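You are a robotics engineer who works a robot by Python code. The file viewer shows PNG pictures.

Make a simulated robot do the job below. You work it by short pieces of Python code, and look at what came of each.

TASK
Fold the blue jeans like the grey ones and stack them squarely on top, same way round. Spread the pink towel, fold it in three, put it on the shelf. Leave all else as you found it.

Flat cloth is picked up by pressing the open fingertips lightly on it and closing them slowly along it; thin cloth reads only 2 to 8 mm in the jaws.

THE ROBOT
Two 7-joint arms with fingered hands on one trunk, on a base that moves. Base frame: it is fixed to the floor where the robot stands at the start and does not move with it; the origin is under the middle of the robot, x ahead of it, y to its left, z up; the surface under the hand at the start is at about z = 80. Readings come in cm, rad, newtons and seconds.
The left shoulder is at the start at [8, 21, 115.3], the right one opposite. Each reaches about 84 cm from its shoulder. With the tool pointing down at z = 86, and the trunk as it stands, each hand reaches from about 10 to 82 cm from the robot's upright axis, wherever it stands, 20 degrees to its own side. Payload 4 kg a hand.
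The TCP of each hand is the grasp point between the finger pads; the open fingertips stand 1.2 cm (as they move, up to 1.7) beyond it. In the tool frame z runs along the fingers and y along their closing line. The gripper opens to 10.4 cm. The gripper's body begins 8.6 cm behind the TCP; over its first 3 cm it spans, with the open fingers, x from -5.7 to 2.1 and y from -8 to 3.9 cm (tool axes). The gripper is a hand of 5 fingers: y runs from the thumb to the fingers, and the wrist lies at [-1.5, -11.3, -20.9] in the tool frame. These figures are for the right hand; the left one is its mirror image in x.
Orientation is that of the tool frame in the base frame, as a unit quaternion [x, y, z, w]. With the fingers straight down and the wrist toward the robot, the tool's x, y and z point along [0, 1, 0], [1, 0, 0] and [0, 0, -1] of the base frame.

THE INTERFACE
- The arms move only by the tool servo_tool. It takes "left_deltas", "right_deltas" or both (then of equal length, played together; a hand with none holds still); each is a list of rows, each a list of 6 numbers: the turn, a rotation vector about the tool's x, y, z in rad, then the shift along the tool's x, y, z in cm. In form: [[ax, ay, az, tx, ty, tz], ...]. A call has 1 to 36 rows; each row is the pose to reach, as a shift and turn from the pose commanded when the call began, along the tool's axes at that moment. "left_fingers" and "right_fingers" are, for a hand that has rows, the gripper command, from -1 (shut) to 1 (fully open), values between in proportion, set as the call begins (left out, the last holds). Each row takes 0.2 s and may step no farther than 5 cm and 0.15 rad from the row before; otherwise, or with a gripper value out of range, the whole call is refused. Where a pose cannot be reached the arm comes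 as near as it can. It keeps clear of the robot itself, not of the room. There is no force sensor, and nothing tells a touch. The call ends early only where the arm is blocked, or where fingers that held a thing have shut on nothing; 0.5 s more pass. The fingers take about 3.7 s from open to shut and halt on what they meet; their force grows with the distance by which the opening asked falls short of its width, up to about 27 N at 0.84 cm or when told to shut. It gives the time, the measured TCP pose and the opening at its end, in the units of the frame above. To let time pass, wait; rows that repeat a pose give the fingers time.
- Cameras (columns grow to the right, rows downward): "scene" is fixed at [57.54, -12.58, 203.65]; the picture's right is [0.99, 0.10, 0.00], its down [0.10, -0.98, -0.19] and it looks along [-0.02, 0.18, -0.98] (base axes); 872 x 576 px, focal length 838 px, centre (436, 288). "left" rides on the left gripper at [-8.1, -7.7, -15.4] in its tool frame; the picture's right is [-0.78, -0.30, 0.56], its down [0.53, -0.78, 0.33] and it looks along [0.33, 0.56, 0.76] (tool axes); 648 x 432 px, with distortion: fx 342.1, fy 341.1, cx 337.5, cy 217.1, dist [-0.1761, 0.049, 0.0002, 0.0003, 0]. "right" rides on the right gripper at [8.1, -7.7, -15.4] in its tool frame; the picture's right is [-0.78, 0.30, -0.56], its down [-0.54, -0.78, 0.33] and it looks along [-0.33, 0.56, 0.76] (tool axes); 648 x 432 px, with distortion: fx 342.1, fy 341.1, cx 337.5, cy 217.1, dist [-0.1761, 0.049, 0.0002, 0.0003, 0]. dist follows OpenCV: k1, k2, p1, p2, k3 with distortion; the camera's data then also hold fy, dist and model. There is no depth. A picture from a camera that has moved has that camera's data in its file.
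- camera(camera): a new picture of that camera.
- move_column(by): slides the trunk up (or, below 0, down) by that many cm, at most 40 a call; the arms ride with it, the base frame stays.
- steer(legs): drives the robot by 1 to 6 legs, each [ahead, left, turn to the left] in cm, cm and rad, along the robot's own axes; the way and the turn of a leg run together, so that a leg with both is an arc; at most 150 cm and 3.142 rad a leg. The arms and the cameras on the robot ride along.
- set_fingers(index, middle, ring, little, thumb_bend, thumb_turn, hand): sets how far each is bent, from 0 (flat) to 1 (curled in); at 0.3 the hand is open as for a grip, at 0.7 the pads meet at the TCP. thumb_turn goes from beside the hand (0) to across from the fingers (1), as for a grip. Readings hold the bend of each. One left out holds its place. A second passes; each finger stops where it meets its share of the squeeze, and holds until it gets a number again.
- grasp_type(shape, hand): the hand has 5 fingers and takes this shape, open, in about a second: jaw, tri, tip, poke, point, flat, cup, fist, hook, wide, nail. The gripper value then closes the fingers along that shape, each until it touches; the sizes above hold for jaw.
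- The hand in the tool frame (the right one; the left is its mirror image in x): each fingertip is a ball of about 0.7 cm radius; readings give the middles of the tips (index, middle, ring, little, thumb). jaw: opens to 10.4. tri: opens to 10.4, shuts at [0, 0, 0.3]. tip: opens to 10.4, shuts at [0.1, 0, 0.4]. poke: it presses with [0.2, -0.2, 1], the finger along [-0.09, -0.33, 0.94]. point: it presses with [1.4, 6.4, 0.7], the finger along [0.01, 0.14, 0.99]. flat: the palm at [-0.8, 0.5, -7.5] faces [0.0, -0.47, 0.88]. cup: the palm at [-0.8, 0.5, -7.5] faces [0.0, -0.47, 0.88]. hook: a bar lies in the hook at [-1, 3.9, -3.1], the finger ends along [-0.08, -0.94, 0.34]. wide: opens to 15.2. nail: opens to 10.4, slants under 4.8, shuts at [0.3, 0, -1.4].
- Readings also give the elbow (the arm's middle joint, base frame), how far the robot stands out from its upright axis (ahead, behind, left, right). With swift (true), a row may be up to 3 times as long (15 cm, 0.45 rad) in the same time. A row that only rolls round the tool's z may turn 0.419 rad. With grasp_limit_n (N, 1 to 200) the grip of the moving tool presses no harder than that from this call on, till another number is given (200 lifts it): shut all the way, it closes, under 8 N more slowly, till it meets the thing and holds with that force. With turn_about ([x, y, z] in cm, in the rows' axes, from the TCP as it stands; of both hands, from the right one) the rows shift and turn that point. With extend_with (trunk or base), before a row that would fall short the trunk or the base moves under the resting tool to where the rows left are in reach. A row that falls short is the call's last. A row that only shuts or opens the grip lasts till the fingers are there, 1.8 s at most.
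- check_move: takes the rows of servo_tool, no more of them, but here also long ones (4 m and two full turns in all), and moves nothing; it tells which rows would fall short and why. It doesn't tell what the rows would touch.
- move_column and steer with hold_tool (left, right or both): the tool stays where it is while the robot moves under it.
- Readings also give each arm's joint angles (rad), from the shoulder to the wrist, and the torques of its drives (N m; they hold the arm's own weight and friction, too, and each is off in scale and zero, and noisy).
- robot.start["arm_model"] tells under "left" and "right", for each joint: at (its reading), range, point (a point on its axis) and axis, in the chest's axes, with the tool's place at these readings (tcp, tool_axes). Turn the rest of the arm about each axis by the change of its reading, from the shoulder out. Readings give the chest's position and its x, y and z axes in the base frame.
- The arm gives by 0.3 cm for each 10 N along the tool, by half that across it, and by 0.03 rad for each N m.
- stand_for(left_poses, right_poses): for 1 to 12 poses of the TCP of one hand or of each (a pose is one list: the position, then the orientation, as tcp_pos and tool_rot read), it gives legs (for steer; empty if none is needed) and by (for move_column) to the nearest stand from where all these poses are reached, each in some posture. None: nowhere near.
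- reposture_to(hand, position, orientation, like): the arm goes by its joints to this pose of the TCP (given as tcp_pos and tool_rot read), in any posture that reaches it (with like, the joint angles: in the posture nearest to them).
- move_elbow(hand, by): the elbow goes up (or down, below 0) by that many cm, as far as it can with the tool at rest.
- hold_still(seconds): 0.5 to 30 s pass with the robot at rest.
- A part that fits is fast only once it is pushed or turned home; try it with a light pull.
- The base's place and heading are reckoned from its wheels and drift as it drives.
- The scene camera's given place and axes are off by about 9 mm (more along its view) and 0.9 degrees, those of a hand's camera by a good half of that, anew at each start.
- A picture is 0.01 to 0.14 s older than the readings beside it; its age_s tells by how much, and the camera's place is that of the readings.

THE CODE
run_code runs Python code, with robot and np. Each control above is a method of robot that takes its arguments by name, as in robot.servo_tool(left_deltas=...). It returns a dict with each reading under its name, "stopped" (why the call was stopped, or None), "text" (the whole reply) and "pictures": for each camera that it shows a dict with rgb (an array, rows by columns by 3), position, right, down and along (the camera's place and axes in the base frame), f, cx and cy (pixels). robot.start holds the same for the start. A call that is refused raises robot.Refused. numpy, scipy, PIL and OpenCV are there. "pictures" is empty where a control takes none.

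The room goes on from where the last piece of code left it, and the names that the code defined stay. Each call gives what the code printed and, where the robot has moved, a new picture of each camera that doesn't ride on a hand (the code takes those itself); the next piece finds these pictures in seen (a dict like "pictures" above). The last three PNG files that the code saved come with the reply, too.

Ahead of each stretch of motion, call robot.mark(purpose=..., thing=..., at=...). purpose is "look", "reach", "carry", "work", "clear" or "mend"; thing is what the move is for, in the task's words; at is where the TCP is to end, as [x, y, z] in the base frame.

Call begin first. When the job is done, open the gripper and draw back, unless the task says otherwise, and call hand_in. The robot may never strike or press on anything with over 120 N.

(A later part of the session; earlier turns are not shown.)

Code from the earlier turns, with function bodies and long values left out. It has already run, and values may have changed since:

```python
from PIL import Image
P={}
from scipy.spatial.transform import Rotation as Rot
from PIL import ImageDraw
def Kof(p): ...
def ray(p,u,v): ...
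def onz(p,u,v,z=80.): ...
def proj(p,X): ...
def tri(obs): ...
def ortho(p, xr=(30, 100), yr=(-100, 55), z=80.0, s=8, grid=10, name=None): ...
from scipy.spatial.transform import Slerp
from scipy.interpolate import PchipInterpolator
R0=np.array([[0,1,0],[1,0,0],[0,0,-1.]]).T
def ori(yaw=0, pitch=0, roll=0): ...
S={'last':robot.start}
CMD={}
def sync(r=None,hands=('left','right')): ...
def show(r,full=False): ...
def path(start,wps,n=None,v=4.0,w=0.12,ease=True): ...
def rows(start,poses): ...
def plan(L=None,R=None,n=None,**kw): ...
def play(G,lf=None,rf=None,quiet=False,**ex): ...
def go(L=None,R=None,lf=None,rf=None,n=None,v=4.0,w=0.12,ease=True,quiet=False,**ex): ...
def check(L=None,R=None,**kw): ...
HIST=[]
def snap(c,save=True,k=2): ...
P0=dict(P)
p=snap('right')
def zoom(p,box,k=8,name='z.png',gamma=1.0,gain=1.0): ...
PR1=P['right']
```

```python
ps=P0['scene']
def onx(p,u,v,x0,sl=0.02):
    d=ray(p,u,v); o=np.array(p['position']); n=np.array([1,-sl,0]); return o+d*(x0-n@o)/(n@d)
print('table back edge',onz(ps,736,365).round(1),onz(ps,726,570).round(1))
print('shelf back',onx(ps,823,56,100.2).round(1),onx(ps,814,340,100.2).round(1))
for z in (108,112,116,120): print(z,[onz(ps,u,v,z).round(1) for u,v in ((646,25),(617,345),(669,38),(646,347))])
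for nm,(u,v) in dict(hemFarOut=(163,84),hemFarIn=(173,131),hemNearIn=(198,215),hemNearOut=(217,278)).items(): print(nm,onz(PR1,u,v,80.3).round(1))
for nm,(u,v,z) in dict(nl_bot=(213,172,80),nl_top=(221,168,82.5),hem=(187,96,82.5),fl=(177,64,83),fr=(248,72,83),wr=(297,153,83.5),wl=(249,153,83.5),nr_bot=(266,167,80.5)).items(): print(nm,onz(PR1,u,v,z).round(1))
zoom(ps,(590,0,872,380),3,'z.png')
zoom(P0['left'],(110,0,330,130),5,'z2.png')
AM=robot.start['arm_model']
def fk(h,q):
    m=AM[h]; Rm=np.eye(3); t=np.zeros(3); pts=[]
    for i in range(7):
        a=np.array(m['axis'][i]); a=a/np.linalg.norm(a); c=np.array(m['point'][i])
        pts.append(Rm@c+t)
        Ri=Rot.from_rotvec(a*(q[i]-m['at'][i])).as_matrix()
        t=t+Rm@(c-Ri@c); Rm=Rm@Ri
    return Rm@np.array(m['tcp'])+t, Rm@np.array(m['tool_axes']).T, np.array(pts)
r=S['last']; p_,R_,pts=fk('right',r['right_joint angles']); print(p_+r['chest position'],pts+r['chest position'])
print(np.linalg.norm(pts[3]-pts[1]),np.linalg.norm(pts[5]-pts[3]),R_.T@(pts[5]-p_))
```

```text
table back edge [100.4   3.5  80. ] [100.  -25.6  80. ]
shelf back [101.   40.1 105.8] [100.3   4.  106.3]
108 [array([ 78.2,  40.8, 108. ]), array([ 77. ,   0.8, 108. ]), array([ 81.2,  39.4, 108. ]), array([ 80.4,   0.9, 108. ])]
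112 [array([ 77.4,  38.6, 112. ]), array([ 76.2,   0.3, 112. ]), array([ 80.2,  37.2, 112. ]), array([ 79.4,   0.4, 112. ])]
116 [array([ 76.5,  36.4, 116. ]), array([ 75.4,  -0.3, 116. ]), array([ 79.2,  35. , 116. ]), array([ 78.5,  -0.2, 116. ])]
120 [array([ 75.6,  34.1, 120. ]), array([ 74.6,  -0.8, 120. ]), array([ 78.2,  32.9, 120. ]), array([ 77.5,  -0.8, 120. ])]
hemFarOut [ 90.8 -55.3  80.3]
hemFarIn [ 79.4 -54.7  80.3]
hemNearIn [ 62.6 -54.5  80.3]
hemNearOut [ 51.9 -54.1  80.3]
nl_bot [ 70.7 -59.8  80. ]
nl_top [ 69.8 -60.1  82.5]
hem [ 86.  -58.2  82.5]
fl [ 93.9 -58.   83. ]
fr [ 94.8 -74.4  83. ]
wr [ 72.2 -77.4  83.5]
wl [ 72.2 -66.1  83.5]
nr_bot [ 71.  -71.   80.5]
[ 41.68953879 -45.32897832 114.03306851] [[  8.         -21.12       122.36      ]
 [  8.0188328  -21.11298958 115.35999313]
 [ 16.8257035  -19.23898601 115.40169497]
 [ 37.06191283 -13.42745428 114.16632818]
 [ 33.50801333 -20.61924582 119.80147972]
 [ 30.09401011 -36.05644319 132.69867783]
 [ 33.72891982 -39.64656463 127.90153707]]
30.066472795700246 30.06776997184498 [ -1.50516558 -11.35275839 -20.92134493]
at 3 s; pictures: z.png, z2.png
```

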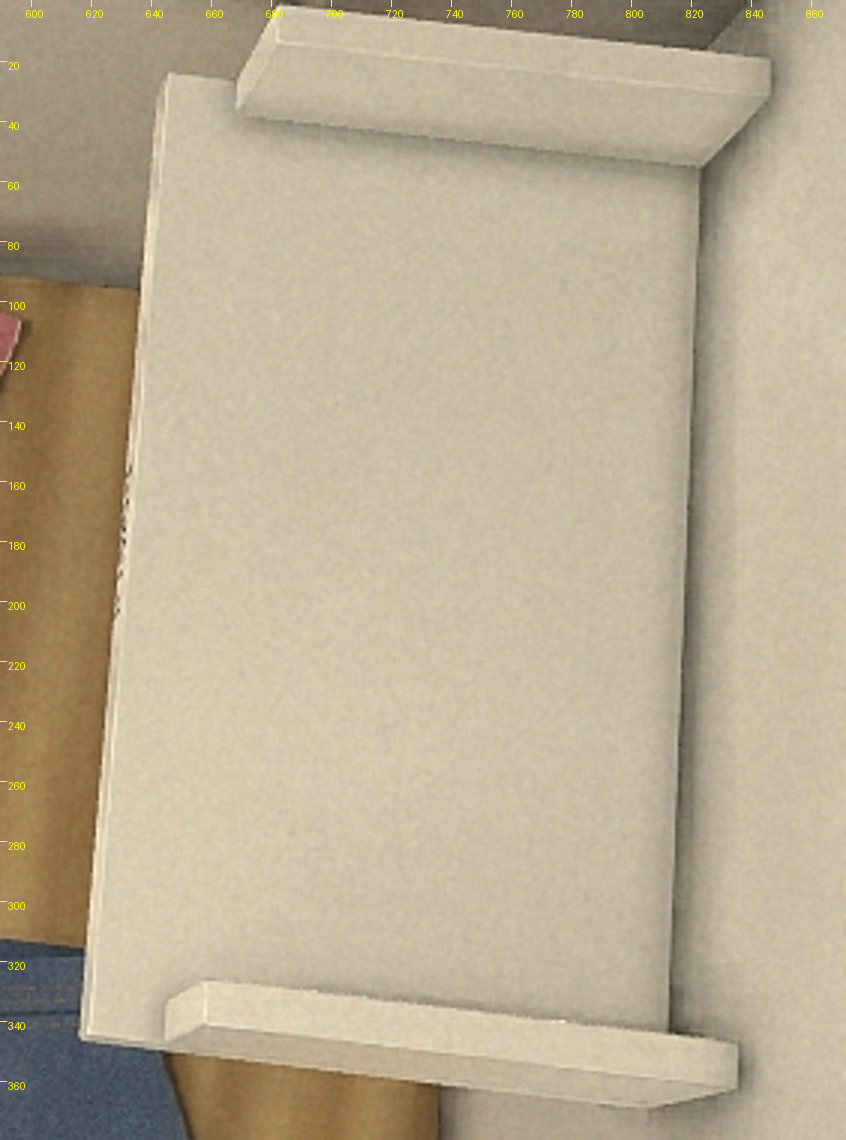

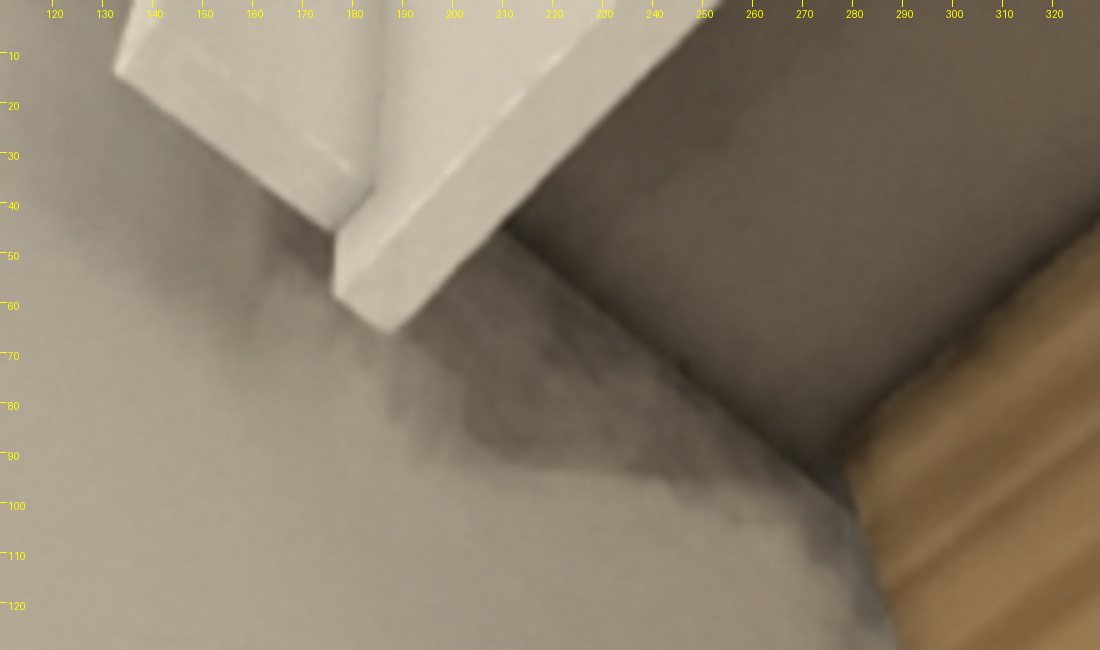

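```python
print('shelf corner',tri([(ps,646,25),(P0['left'],176,58)]),tri([(ps,669,33),(P0['left'],176,45)]),tri([(ps,682,2),(P0['left'],133,14)]))
def rodr(a,th):
    K=np.array([[0,-a[2],a[1]],[a[2],0,-a[0]],[-a[1],a[0],0]]); return np.eye(3)+np.sin(th)*K+(1-np.cos(th))*K@K
_A={h:(np.array(AM[h]['axis'])/np.linalg.norm(AM[h]['axis'],axis=1)[:,None],np.array(AM[h]['point']),np.array(AM[h]['at']),np.array(AM[h]['tcp']),Rot.from_matrix(np.array(AM[h]['tool_axes']).T).as_matrix(),np.array(AM[h]['range'])) for h in AM}
def fkj(h,q):
    ax,pt,at,tcp,TA,_=_A[h]; Rm=np.eye(3); t=np.zeros(3); pts=np.zeros((7,3)); axs=np.zeros((7,3))
    for i in range(7):
        pts[i]=Rm@pt[i]+t; axs[i]=Rm@ax[i]; Ri=rodr(ax[i],q[i]-at[i]); t=t+Rm@(pt[i]-Ri@pt[i]); Rm=Rm@Ri
    p=Rm@tcp+t
    return p,Rm@TA,pts,axs
def ik(h,p,R,q0,it=60,center=0.0):
    rg=_A[h][5]; q=np.array(q0,float); R=R.as_matrix(); mid=rg.mean(1); half=(rg[:,1]-rg[:,0])/2
    for k in range(it):
        pp,RR,pts,axs=fkj(h,q)
        e=np.r_[(p-pp)/30,Rot.from_matrix(R@RR.T).as_rotvec()]
        J=np.vstack([np.cross(axs,pp-pts).T/30,axs.T]); Ji=J.T@np.linalg.inv(J@J.T+1e-3*np.eye(6))
        dq=Ji@e
        if center and k<it-12:
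            z=(q-mid)/half; dq+=center*(np.eye(7)-Ji@J)@(-z**5)
        elif np.linalg.norm(e)<2e-4: break
        q=np.clip(q+dq*min(1,0.4/(np.abs(dq).max()+1e-9)),rg[:,0],rg[:,1])
    pp,RR,pts,axs=fkj(h,q); err=np.linalg.norm(p-pp)+30*Rot.from_matrix(R@RR.T).magnitude()
    return q,err,float(np.min(np.minimum(q-rg[:,0],rg[:,1]-q))),pts
def sim(h,poses,chest,yaw=0,q0=None,center=0.3,verbose=True):
    q=np.array(q0 if q0 is not None else S['last'][h+'_joint angles']); Rb=Rot.from_euler('z',yaw,degrees=True); out=[]
    for p,R in poses:
        q,err,m,pts=ik(h,Rb.inv().apply(np.array(p,float)-chest),Rb.inv()*R,q,center=center)
        pts=Rb.apply(pts)+chest; out.append((q,err,m,pts))
        if verbose: print('  ',h,np.round(p,1),'err %.1f marg %.2f'%(err,m),'q',q.round(2),'elb',pts[3].round(0),'wr',pts[5].round(1))
    return out
print('roll test',ori(0,0,20).apply([1.5,-11.3,-20.9]))
Lp=[((70,2,92),ori(5,0,10)),((86,4.5,82),ori(10,2,22)),((73,4,95),ori(0,10,10)),((60,4.5,84),ori(-10,25,0))]
Rp=[((70,-50,95),ori(0,0,0)),((89,-50,82),ori(0,0,0)),((72,-50,97),ori(0,10,0)),((54,-50,84),ori(0,25,0))]
for ch in ([16,-24,115],[18,-24,122],[20,-24,128]):
    print(ch); sim('left',Lp,np.array(ch,float)); sim('right',Rp,np.array(ch,float))
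```

```text
shelf corner (array([ 78.53,  43.37, 105.86]), [1.2, 1.2]) (array([ 81.43,  42.86, 105.98]), [1.52, 1.52]) (array([ 81.29,  43.28, 112.01]), [1.16, 1.16])
roll test [-11.3         -5.73868206  20.15260599]
[16, -24, 115]
   left [70  2 92] err 0.0 marg 0.51 q [ 0.91  1.21 -1.35  1.75  0.67 -1.5   0.73] elb [ 39.  20. 104.] wr [ 58.9  -1.1 112.9]
   left [86.   4.5 82. ] err 0.0 marg 0.80 q [ 0.39  1.14 -1.21  0.83  0.33 -1.15  0.6 ] elb [ 48.   9. 102.] wr [ 75.3  -3.9 101.5]
   left [73  4 95] err 0.0 marg 0.67 q [ 0.98  1.17 -1.28  1.77  0.6  -1.34  0.59] elb [ 37.  21. 103.] wr [ 58.2   1.9 113.6]
   left [60.   4.5 84. ] err 0.0 marg 0.14 q [ 1.73  1.27 -2.18  2.06 -0.1  -0.36  1.24] elb [ 18.  25. 107.] wr [41.4  9.3 98.2]
   right [ 70 -50  95] err 0.0 marg 0.62 q [-0.68  1.46  1.44  1.75 -0.92 -1.39 -1.06] elb [ 46. -25. 111.] wr [ 58.6 -51.5 115.9]
   right [ 89 -50  82] err 0.0 marg 0.61 q [-0.19  1.21  1.18  0.65 -0.75 -0.92 -0.52] elb [ 51. -38. 104.] wr [ 77.6 -51.5 102.9]
   right [ 72 -50  97] err 0.0 marg 0.63 q [-0.69  1.37  1.39  1.8  -0.7  -1.38 -1.07] elb [ 45. -25. 109.] wr [ 57.2 -51.5 115.6]
   right [ 54 -50  84] err 0.0 marg 0.15 q [-1.14  0.96  2.42  2.29  0.51 -1.45 -1.6 ] elb [ 33. -22.  99.] wr [ 34.9 -51.5  98.2]
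[18, -24, 122]
   left [70  2 92] err 0.0 marg 0.47 q [ 0.83  0.63 -1.03  1.79  0.18 -1.54  0.35] elb [36. 10. 97.] wr [ 58.9  -1.1 112.9]
   left [86.   4.5 82. ] err 0.0 marg 0.77 q [ 0.33  0.91 -0.94  0.81  0.01 -1.06  0.55] elb [ 47.   6. 103.] wr [ 75.3  -3.9 101.5]
   left [73  4 95] err 0.0 marg 0.65 q [ 0.86  0.59 -0.93  1.81  0.2  -1.35  0.18] elb [35. 10. 96.] wr [ 58.2   1.8 113.6]
   left [60.   4.5 84. ] err 0.0 marg 0.65 q [ 0.83 -0.27 -0.12  1.92  0.89 -1.03 -1.12] elb [ 19. -10.  94.] wr [41.4  9.3 98.2]
   right [ 70 -50  95] err 0.0 marg 0.63 q [-0.73  1.2   1.51  1.8  -0.67 -1.38 -1.05] elb [ 45. -25. 111.] wr [ 58.6 -51.5 115.9]
   right [ 89 -50  82] err 0.0 marg 0.61 q [-0.19  1.07  1.17  0.64 -0.64 -0.82 -0.56] elb [ 51. -38. 107.] wr [ 77.6 -51.5 102.9]
   right [ 72 -50  97] err 0.0 marg 0.61 q [-0.73  1.    1.38  1.86 -0.38 -1.39 -0.94] elb [ 43. -27. 106.] wr [ 57.2 -51.5 115.6]
   right [ 54 -50  84] err 5.2 marg 0.00 q [-1.11  0.93  2.57  2.11  0.68 -1.44 -1.85] elb [ 36. -22. 105.] wr [ 36.4 -51.6  98.9]
[20, -24, 128]
   left [70  2 92] err 0.0 marg 0.63 q [ 0.79  0.32 -0.88  1.78 -0.02 -1.38  0.16] elb [33.  4. 99.] wr [ 58.9  -1.1 112.9]
   left [86.   4.5 82. ] err 0.0 marg 0.71 q [ 0.29  0.78 -0.82  0.75 -0.15 -0.94  0.59] elb [ 47.   4. 106.] wr [ 75.3  -3.9 101.5]
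   left [73  4 95] err 0.0 marg 0.76 q [ 0.79  0.29 -0.74  1.8   0.05 -1.19 -0.02] elb [32.  3. 99.] wr [ 58.2   1.8 113.6]
   left [60.   4.5 84. ] err 0.0 marg 0.81 q [ 0.74 -0.33  0.    1.76  1.06 -0.93 -1.36] elb [ 19. -11. 100.] wr [41.4  9.3 98.2]
   right [ 70 -50  95] err 0.0 marg 0.63 q [-0.8   0.86  1.5   1.82 -0.38 -1.38 -0.91] elb [ 42. -28. 108.] wr [ 58.6 -51.5 115.9]
   right [ 89 -50  82] err 0.0 marg 0.56 q [-0.17  0.95  1.11  0.59 -0.52 -0.71 -0.57] elb [ 51. -39. 110.] wr [ 77.6 -51.5 102.9]
   right [ 72 -50  97] err 0.0 marg 0.68 q [-0.74  0.51  1.21  1.86 -0.05 -1.33 -0.62] elb [ 37. -34. 102.] wr [ 57.2 -51.5 115.6]
   right [ 54 -50  84] err 16.5 marg 0.00 q [-1.13  0.87  2.57  1.94  0.81 -1.44 -2.01] elb [ 37. -23. 110.] wr [ 40.  -51.5 100.8]
at 3 s; pictures: none, as the robot has not moved
```

```python
robot.mark(purpose='reach',thing='blue jeans',at=[58,-67,114])
r=robot.steer(legs=[[16,-22,0]]); S['last']=r; sync(); show(r)
PS2=snap('scene',save=False); PL2=snap('left'); PR2=snap('right')
zoom(PR2,(30,60,290,290),5,gamma=0.7,gain=1.3)
```

```text
t 5.0 stopped None base [15.41, -21.16, -0.005] chest [15.81, -21.04, 115.36] out [52.0, 27.0, 48.0, 53.0]
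  left [60.47, 13.81, 102.57] w 10.37 elbow [36.4, 19.6, 96.6] q [0.963, 0.956, -0.48, 1.934, 0.799, -2.014, 0.103]
  right [57.27, -66.5, 113.82] w 10.37 elbow [52.4, -34.5, 114.0] q [-0.211, 1.571, 0.838, 1.894, -1.18, -1.702, -0.71]
at 5 s; pictures: scene, left.png, right.png, z.png
```

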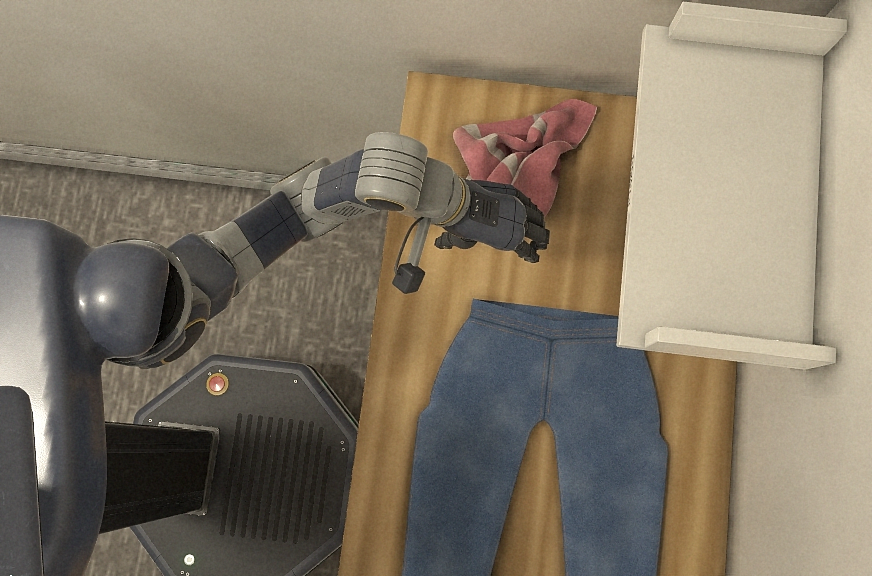

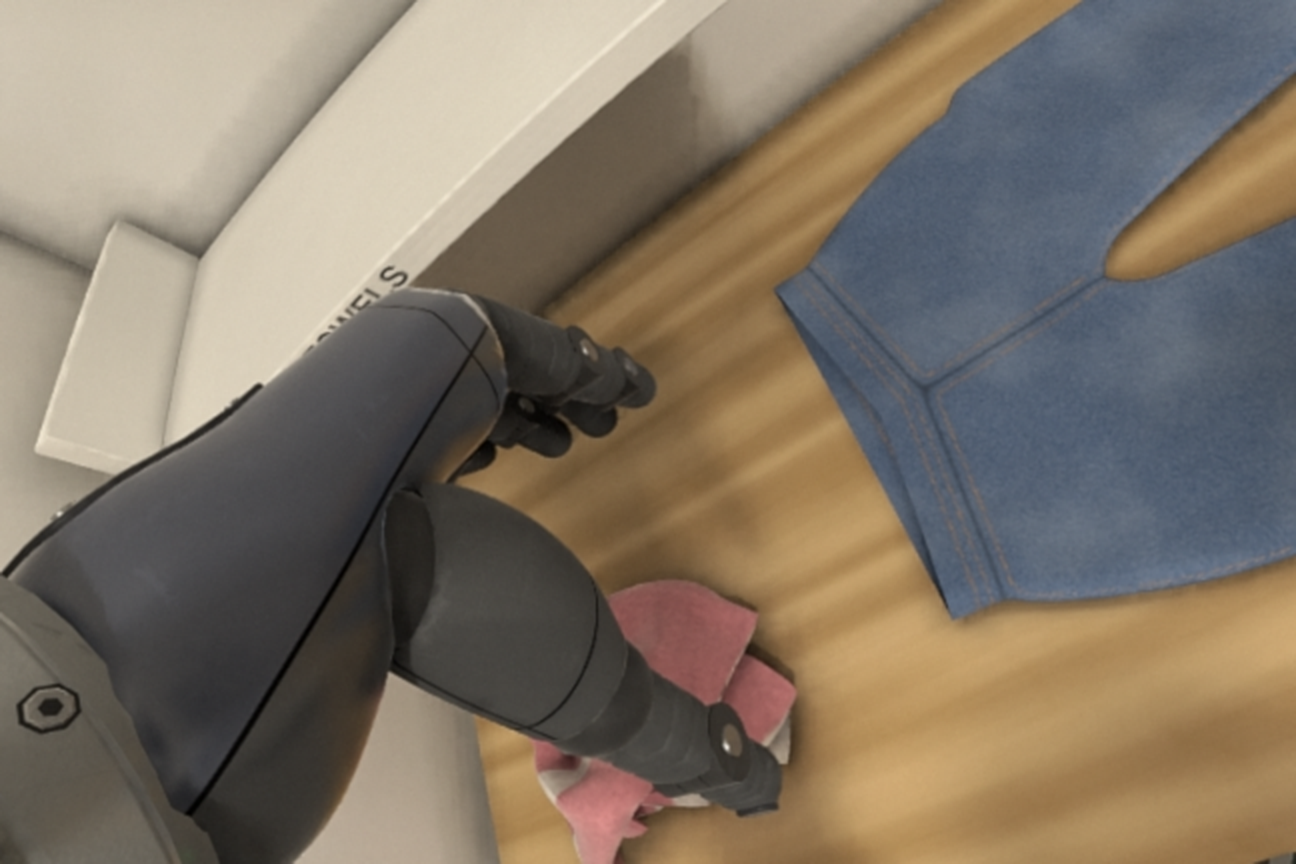

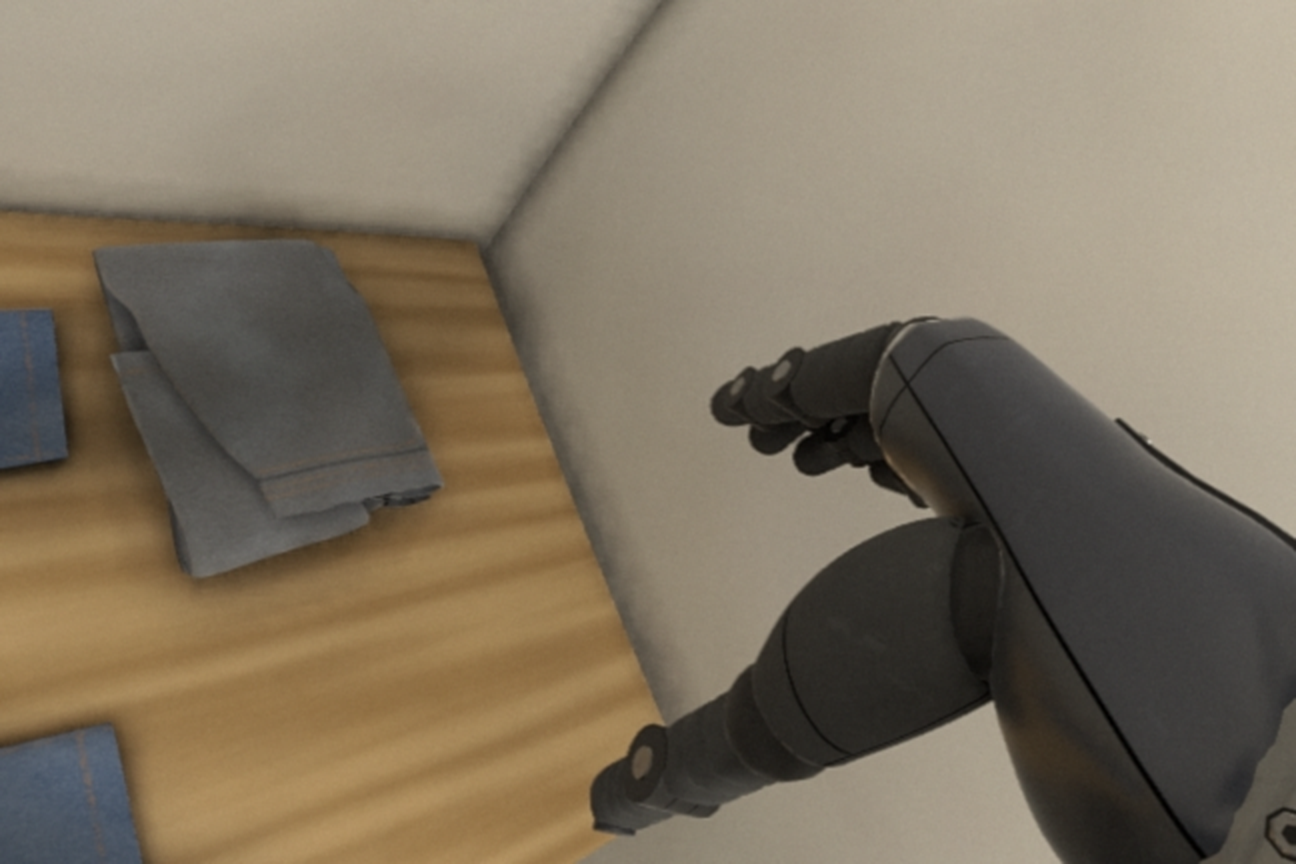

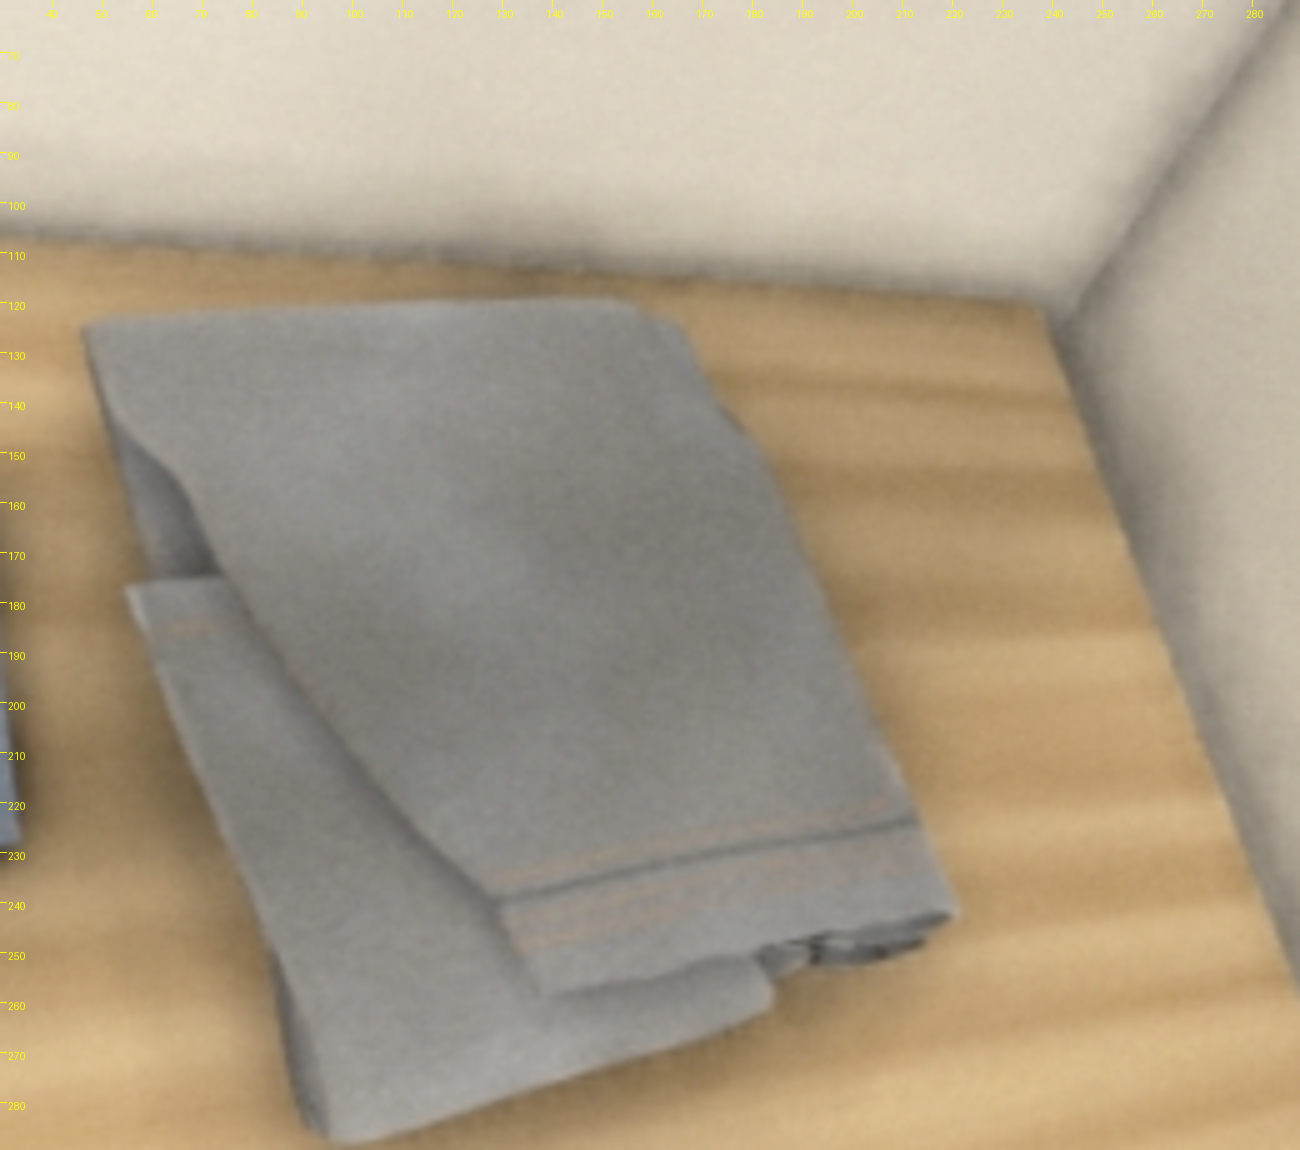

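```python
from scipy.optimize import least_squares
V={'S':(ps,'scene',0),'L0':(P0['left'],'left',0),'R0':(P0['right'],'right',0),'R1':(PR1,'right',0),'L2':(PL2,'left',1),'R2':(PR2,'right',1)}
h2=lambda u,v:(u/2-0.25,v/2-0.25)
OB={'A':{'S':h2(946,598),'L0':h2(1134,184),'R0':h2(250,202),'L2':h2(953,619)},
'B':{'L0':h2(920,3),'R0':h2(500,2),'L2':h2(776,289)},
'C':{'S':h2(1087,841),'R0':h2(617,258),'L2':h2(1106,274)},
'D':{'S':h2(1103,679),'L0':h2(1078,39),'R0':h2(461,135),'L2':h2(927,387)},
'E':{'S':h2(941,638),'R0':h2(293,243),'L2':h2(1003,599),'L0':h2(1180,162)},
'F':{'R0':h2(528,27),'L2':h2(808,265)},
'tG':{'S':(408,71),'L0':h2(724,700)},
'tH':{'R1':h2(592,163),'R2':h2(476,241)},
'I':{'R1':h2(327,169),'R2':h2(52,310)},
'J':{'R1':h2(346,263),'R2':h2(67,457)},
'K':{'R1':h2(397,430),'R2':h2(113,726)},
'g_hem':{'R1':(187,96.5),'R2':(55,177)},'g_wr':{'R1':(296.5,153),'R2':(221,242)},'g_bl':{'R1':(240,140),'R2':(129,240)},'g_br':{'R1':(290,141),'R2':(212,223)},
'g_fl':{'R1':(177,64),'R2':(46,124)},'g_nl':{'R1':(221,168),'R2':(95,286)},
's_c':{'S':(646,25),'L0':(176,58)},'s_b':{'S':(823,55),'L2':h2(199,259)},'s_t':{'S':(846,32),'L2':h2(120,222)},'s_f':{'S':(682,2),'L0':(133,14),'L2':h2(36,449)}}
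def adj(p,m,dr=None):
    q=dict(p); A=np.array([p['right'],p['down'],p['along']]).T
    A=Rot.from_matrix(A).as_matrix(); pos=np.array(p['position'])+A@m[3:6]; A=A@Rot.from_rotvec(m[:3]).as_matrix()
    if dr is not None:
        Rz=Rot.from_euler('z',dr[2]).as_matrix(); c=np.array([15.4,-21.2,0]); pos=Rz@(pos-c)+c+np.array([dr[0],dr[1],0]); A=Rz@A
    q['position']=pos; q['right'],q['down'],q['along']=A.T; return q
names=list(OB); X0=np.array([tri([(V[k][0],*uv) for k,uv in OB[n].items()])[0] for n in names])
def tipw(r,h,i): return np.array(r[h+'_tcp_pos'])+Rot.from_quat(r[h+'_tool_rot']).apply(r[h+'_fingertips'][i])
r2=S['last']
KN=[(tipw(robot.start,'left',4),0,h2(678,149)),(tipw(robot.start,'left',0),0,h2(855,172)),(tipw(r2,'left',4),1,(441,243)),(tipw(r2,'left',0),1,(534,257))]
def unpack(x): return {'scene':x[:6],'left':x[6:12],'right':x[12:18]},x[18:21],x[21],x[22:].reshape(-1,3)
def resid(x):
    M,dr,zt,X=unpack(x); C={k:adj(p,M[c],dr if g else None) for k,(p,c,g) in V.items()}; out=[]
    for n,Xn in zip(names,X):
        for k,uv in OB[n].items(): out+=list((np.array(proj(C[k],Xn))-uv)/0.8)
        if n[0]=='t': out.append((Xn[2]-zt)/0.1)
        if len(n)==1: out.append((Xn[2]-zt-0.7)/0.3)
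    for Xk,g,uv in KN:
        if g: c=np.array([15.4,-21.2,0]); Xk=Rot.from_euler('z',dr[2]).apply(Xk-c)+c+np.array([dr[0],dr[1],0])
        out+=list((np.array(proj(C['scene'],Xk))-uv)/2.5)
    out+=list(M['scene']/np.array([.01,.01,.01,.5,.5,.8]))+list(M['left']/np.array([.0055]*3+[.3]*3))+list(M['right']/np.array([.0055]*3+[.3]*3))+list(dr/np.array([.7,.7,.01]))
    return np.array(out)
sol=least_squares(resid,np.r_[np.zeros(21),80,X0.ravel()],loss='soft_l1')
M,dr,zt,X=unpack(sol.x); print({k:v.round(3) for k,v in M.items()},dr.round(3),'zt',zt,'rms',np.sqrt(np.mean(sol.fun**2)), 'sd zt',np.sqrt(np.linalg.inv(sol.jac.T@sol.jac)[21,21]))
for n,Xn in zip(names,X): print(n,Xn.round(1))
```

```text
Traceback (most recent call last):
  File "code9", line 41, in <module>
    sol=least_squares(resid,np.r_[np.zeros(21),80,X0.ravel()],loss='soft_l1')
  File "code9", line 38, in resid
    out+=list((np.array(proj(C['scene'],Xk))-uv)/2.5)
                             ~^^^^^^^^^
KeyError: 'scene'
at 5 s; pictures: none, as the robot has not moved
```

```python
V['scene']=V['S']
sol=least_squares(resid,np.r_[np.zeros(21),80,X0.ravel()],loss='soft_l1')
M,dr,zt,X=unpack(sol.x); print({k:v.round(3) for k,v in M.items()},dr.round(3),'zt',zt,'rms',np.sqrt(np.mean(sol.fun**2)), 'sd zt',np.sqrt(np.linalg.inv(sol.jac.T@sol.jac)[21,21]))
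for n,Xn in zip(names,X): print(n,Xn.round(1))
```

```text
{'scene': array([ 0.005, -0.007, -0.   , -0.335, -0.759, -2.406]), 'left': array([ 0.001,  0.002,  0.003,  0.149,  0.031, -0.095]), 'right': array([-0.   , -0.002, -0.004, -0.135, -0.079,  0.084])} [ 0.034 -0.337  0.002] zt 80.5269309994397 rms 0.6247864413814076 sd zt 0.5066231465702565
A [59.7 10.6 81.3]
B [84.8 10.  81.2]
C [71.6 -6.4 81. ]
D [71.9  5.4 81.1]
E [59.4  7.8 81. ]
F [84.7  7.3 81.2]
tG [45.8 46.7 80.5]
tH [ 97.5 -90.2  80.5]
I [ 89.3 -54.2  81.5]
J [ 78.6 -53.9  81.2]
K [ 62.2 -53.6  81.4]
g_hem [ 83.9 -56.9  84.2]
g_wr [ 71.3 -75.9  84.6]
g_bl [ 73.6 -63.7  85.2]
g_br [ 74.4 -75.7  84.5]
g_fl [ 92.  -56.7  84.5]
g_nl [ 69.  -59.   83.8]
s_c [ 78.   44.  106.4]
s_b [100.6  41.9 106.5]
s_t [100.8  42.1 112.3]
s_f [ 81.   44.  112.5]
at 5 s; pictures: none, as the robot has not moved
```

```python
ZT=80.5
DR=dr.copy()
def cal(p,c):
    q=adj(p,M[c])
    if c=='scene':   # into the present odometry frame
        Rz=Rot.from_euler('z',-DR[2]).as_matrix(); cc=np.array([15.4,-21.2,0])
        q['position']=Rz@(q['position']-cc-np.array([DR[0],DR[1],0]))+cc
        for k in ('right','down','along'): q[k]=Rz@q[k]
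    return q
def shot(c,save=True,k=2): return cal(snap(c,save,k),c)
ortho(cal(PS2,'scene'),(40,102),(-35,50),z=81.2,s=14,grid=5,name='o1.png')
ortho(cal(PR2,'right'),(60,102),(-92,-45),z=84.3,s=20,grid=5,name='o2.png')
ortho(cal(PL2,'left'),(50,102),(-25,30),z=81.2,s=16,grid=5,name='o3.png')
```

```text
at 5 s; pictures: o1.png, o2.png, o3.png
```

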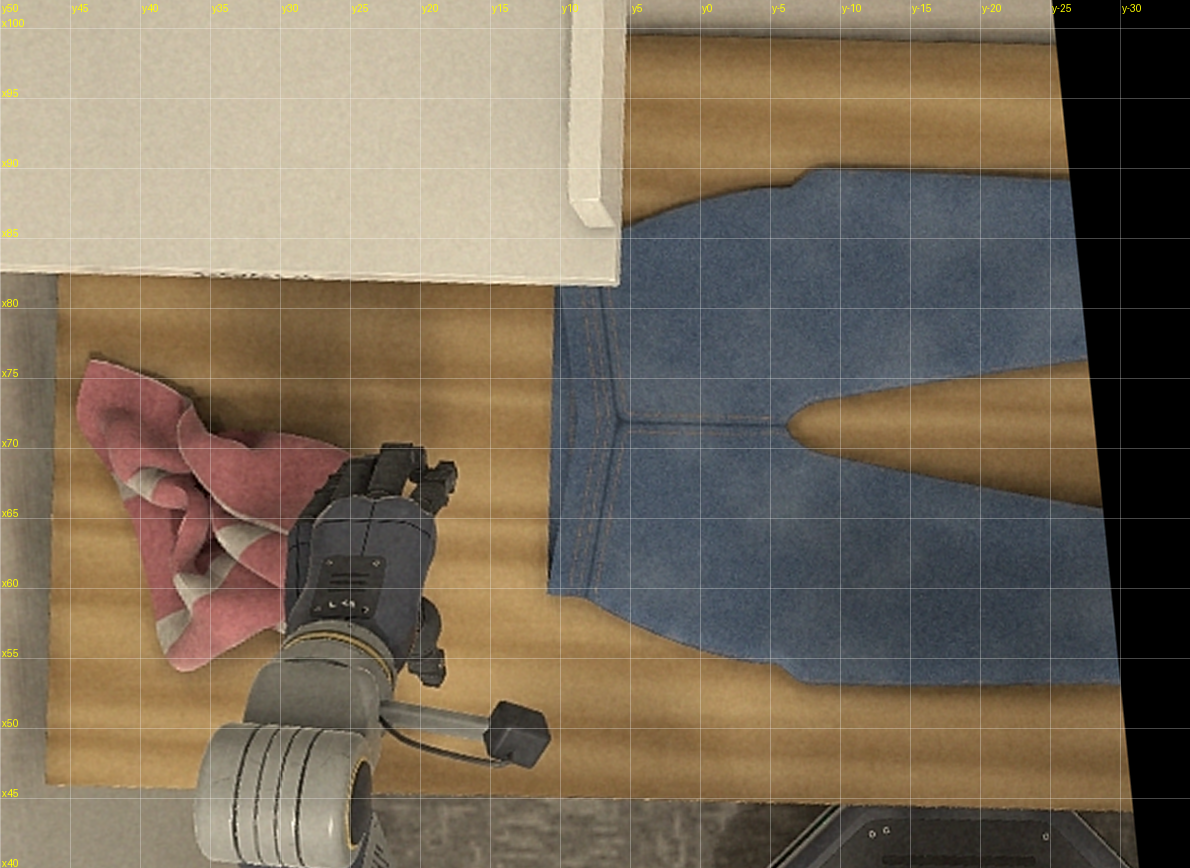

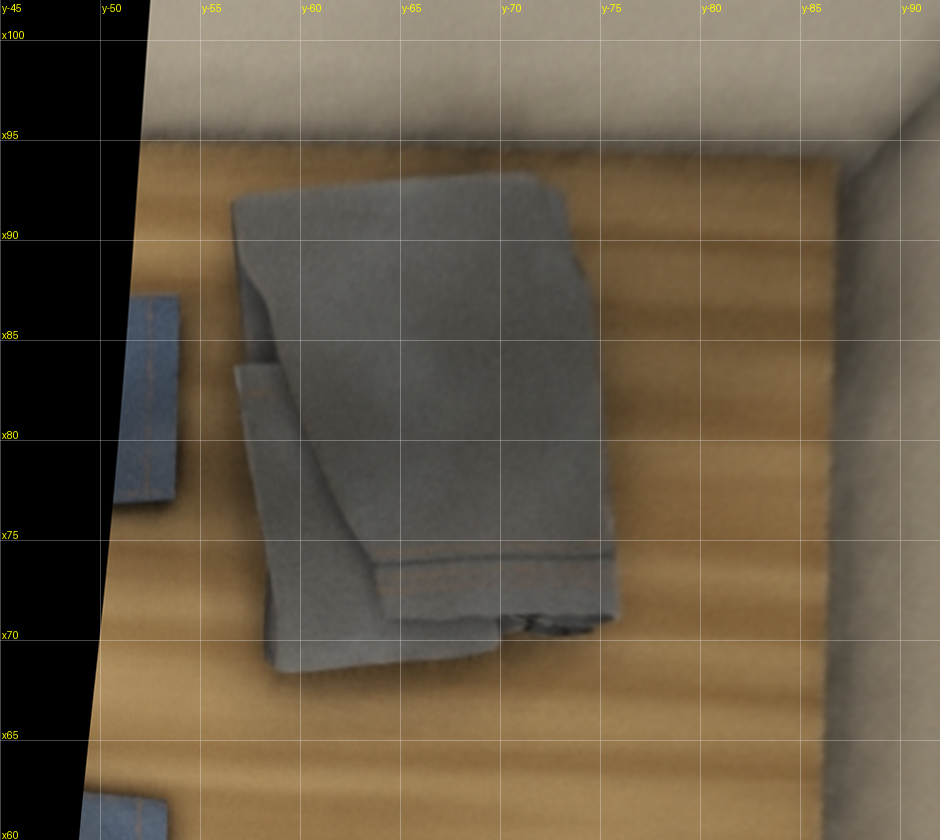

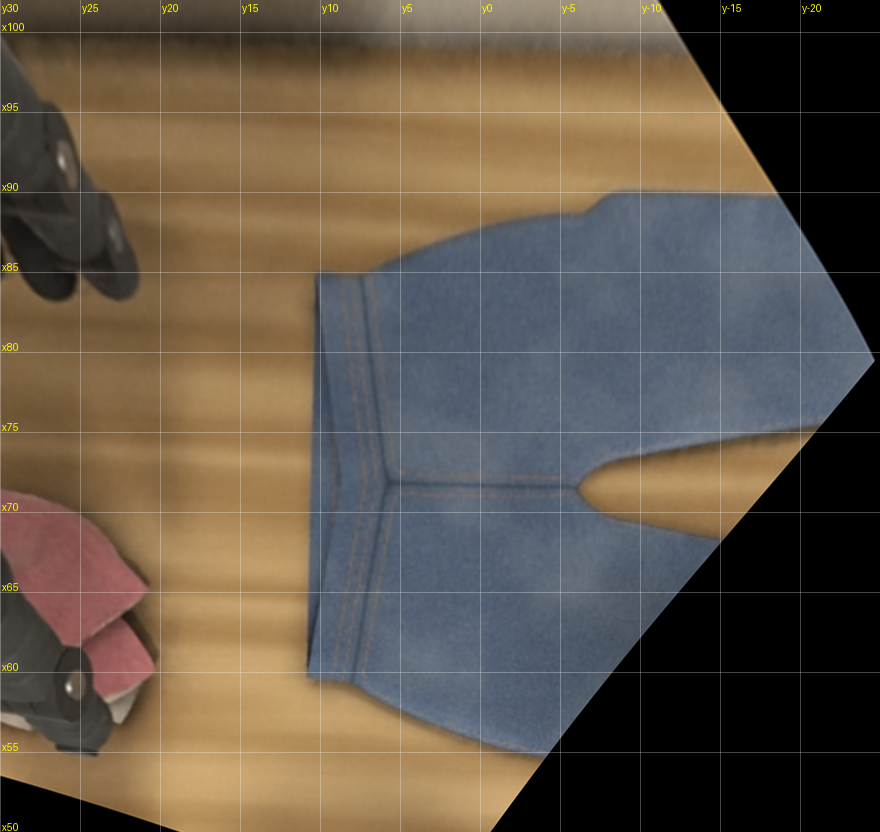

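```python
cs=cal(PS2,'scene'); print([onz(cs,u,v,106.4).round(1) for u,v in ((646,25),(619,345),(814,343))], onz(cs,650,328,112.4).round(1),onz(cs,658,335,112.4).round(1))
def dbox(p,lo,hi): return float(np.linalg.norm(np.maximum(np.maximum(np.array(lo)-p,p-np.array(hi)),0)))
def denv(p):
    return {'shelf':dbox(p,(76.8,1.8,104),(102,44.5,106.5)),'sideR':dbox(p,(80,1.8,104),(102,4.2,112.6)),'sideL':dbox(p,(80.7,41.7,104),(102,44.5,112.6)),
            'wallB':99.5+0.022*p[1]-p[0],'wallL':47.3-0.022*(p[0]-46)-p[1],'wallR':p[1]+89.3+0.022*(p[0]-46),'table':dbox(p,(45+0.022*p[1],-91,77),(102,47,ZT))}
def spheres(h,p,R,pts=None,axs=None):
    sx=1 if h=='right' else -1; out=[]
    for c,r,n in (((8.1,-7.7,-15.4),2.6,'cam'),((0.2,1.5,-8.5),2.2,'kn'),((-4,1.5,-8.5),2.0,'kn'),((-1.5,-3,-12.5),3.6,'palm'),((-1.5,-7,-15.5),3.6,'cuff'),((-1.5,-11.3,-20.9),4.3,'wrist'),((0.5,-11.3,-20.9),4.0,'wrist'),((-3.5,-11.3,-20.9),4.0,'wrist'),((0.6,5.2,-4),1.1,'fing'),((-4.3,5,-5),1.1,'fing'),((0,-4.5,-5),1.6,'thumb')):
        out.append((np.array(p,float)+R.apply([sx*c[0],c[1],c[2]]),r,n))
    if pts is not None:
        for s in (0,.25,.5,.75): out.append((pts[3]+s*(pts[5]-pts[3]),6.5 if s==0 else 5,'elbow' if s==0 else 'fore'))
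    return out
def clear(h,poses,chest=None,yaw=0,center=0.1):
    chest=np.array(S['last']['chest position']) if chest is None else np.array(chest,float)
    o=sim(h,poses,chest,yaw,center=center,verbose=False); best={}
    for i,((p,R),(q,err,m,pts)) in enumerate(zip(poses,o)):
        for c,r,n in spheres(h,p,R,pts):
            for k,d in denv(c).items():
                if k not in best or d-r<best[k][0]: best[k]=(round(d-r,1),n,i)
    print(h,'ik err %.1f marg %.2f'%(max(x[1] for x in o),min(x[2] for x in o)),{k:(float(v[0]),)+v[1:] for k,v in best.items() if v[0]<8})
for yw,pt,rl in ((10,0,20),(12,0,24),(15,2,20),(15,0,15),(20,0,18)):
    print(yw,pt,rl,end=' '); clear('left',[((85,3.5,82.5),ori(yw,pt,rl))])
OL=ori(14,0,22); OR_=ori(0,0,0)
Lw=[((68,3,92),ori(8,0,14)),((84.6,3.5,85.5),OL)]
Rw=[((72,-52,99),ori(-15,3,0)),((87.5,-46,85.5),OR_)]
G=plan(Lw,Rw); clear('left',G['left']); clear('right',G['right']); check(Lw,Rw)
```

```text
[array([ 78.1,  44.1, 106.4]), array([ 77. ,   2.4, 106.4]), array([100.1,   4.9, 106.4])] [ 79.2   3.8 112.4] [ 80.1   3.  112.4]
10 0 20 left ik err 0.0 marg 0.76 {'shelf': (0.7, 'wrist', 0), 'sideR': (2.8, 'wrist', 0), 'table': (4.5, 'fing', 0)}
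12 0 24 left ik err 0.0 marg 0.73 {'shelf': (2.2, 'wrist', 0), 'sideR': (3.7, 'wrist', 0), 'wallB': (7.9, 'fing', 0), 'table': (4.3, 'fing', 0)}
15 2 20 left ik err 0.0 marg 0.74 {'shelf': (1.8, 'wrist', 0), 'sideR': (3.7, 'wrist', 0), 'table': (4.6, 'fing', 0)}
15 0 15 left ik err 0.0 marg 0.75 {'shelf': (-0.1, 'wrist', 0), 'sideR': (2.3, 'wrist', 0), 'table': (4.6, 'fing', 0)}
20 0 18 left ik err 0.0 marg 0.70 {'shelf': (1.3, 'wrist', 0), 'sideR': (2.9, 'wrist', 0), 'table': (4.5, 'fing', 0)}
left ik err 0.0 marg 0.39 {'shelf': (1.5, 'cuff', 10), 'sideR': (2.1, 'cuff', 11), 'table': (7.4, 'fing', 11)}
right ik err 0.0 marg 0.47 {'wallB': (4.7, 'fing', 11), 'table': (7.9, 'fing', 11)}
12 rows: every row is in reach
left fingertips at the last pose, as now bent (base frame): [[90.2, 4.4, 85.1], [89.9, 6.0, 85.6], [89.6, 7.4, 86.6], [89.2, 8.0, 89.0], [78.7, 2.1, 85.4]]
right fingertips at the last pose, as now bent (base frame): [[93.1, -45.4, 85.3], [93.2, -47.1, 85.2], [93.2, -48.8, 85.6], [93.0, -50.3, 87.5], [81.4, -46.0, 85.4]]
at 5 s; pictures: scene
```

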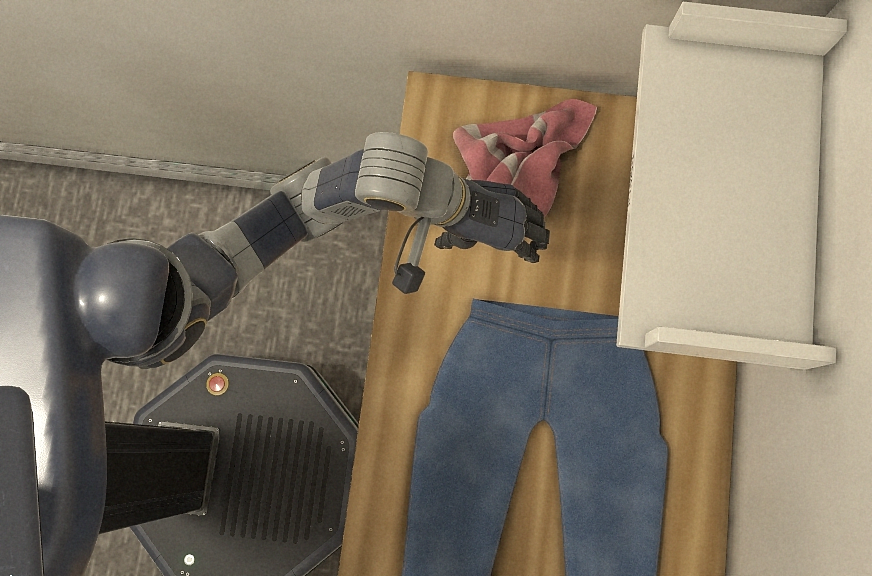

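```python
OL=ori(15,0,25)
Lw=[((68,2,90),ori(10,0,18)),((84.8,3,84.5),OL)]
Rw=[((72,-52,99),ori(-15,3,0)),((87.6,-46,84.5),OR_)]
G=plan(Lw,Rw); clear('left',G['left'])
robot.mark(purpose='reach',thing='blue jeans',at=[84.8,3,82])
r=play(G,lf=0.0,rf=0.0); show(r,True)
pl=shot('left'); pr=shot('right')
for h in ('left','right'): print(h,[tipw(r,h,i).round(1) for i in range(5)])
```

```text
left ik err 0.0 marg 0.38 {'shelf': (3.3, 'wrist', 11), 'sideR': (3.8, 'cuff', 11), 'table': (6.3, 'fing', 11)}
t 8.6 stopped None base [15.41, -21.16, -0.005] chest [15.88, -21.02, 115.31] out [79.0, 27.0, 37.0, 31.0]
  left [84.73, 3.0, 84.5] w 5.17 elbow [49.3, 7.8, 101.8] q [0.239, 1.138, -1.065, 0.831, 0.187, -1.372, 0.644]
  right [87.5, -46.09, 84.59] w 5.17 elbow [49.4, -33.2, 103.4] q [-0.271, 1.19, 1.114, 0.81, -0.677, -1.03, -0.525]
  err left [-0.07  0.    0.  ] 0.003
  err right [-0.1  -0.09  0.09] 0.002
t 8.6 stopped None base [15.41, -21.16, -0.005] chest [15.88, -21.02, 115.31] out [79.0, 27.0, 37.0, 31.0]
  left [84.73, 3.0, 84.5] w 5.17 elbow [49.3, 7.8, 101.8] q [0.239, 1.138, -1.065, 0.831, 0.187, -1.372, 0.644]
    tips [[-0.57, 3.24, 0.44], [1.06, 3.24, 0.47], [2.76, 3.49, -0.01], [4.22, 3.49, -1.22], [0.0, -3.36, 0.29]] bend [0.5, 0.5, 0.5, 0.5, 0.5, 1.0] tau [0.94, 16.85, 2.42, 4.18, -0.83, 0.12, 0.05]
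  right [87.5, -46.09, 84.59] w 5.17 elbow [49.4, -33.2, 103.4] q [-0.271, 1.19, 1.114, 0.81, -0.677, -1.03, -0.525]
    tips [[0.6, 3.34, 0.47], [-1.13, 3.31, 0.36], [-2.67, 3.34, 0.04], [-4.22, 3.41, -1.18], [-0.02, -3.39, 0.28]] bend [0.5, 0.5, 0.5, 0.5, 0.5, 1.0] tau [0.48, 15.83, -3.08, 4.02, 0.43, 0.69, 0.04]
left [array([87.9,  3.5, 83.9]), array([87.6,  5. , 84.5]), array([87.5,  6.3, 85.7]), array([87.2,  7.1, 87.4]), array([81.5,  2.3, 84.2])]
right [array([ 90.8, -45.5,  84.1]), array([ 90.8, -47.2,  84.2]), array([ 90.8, -48.8,  84.6]), array([ 90.9, -50.3,  85.8]), array([ 84.1, -46.1,  84.3])]
at 9 s; pictures: scene, left.png, right.png
```

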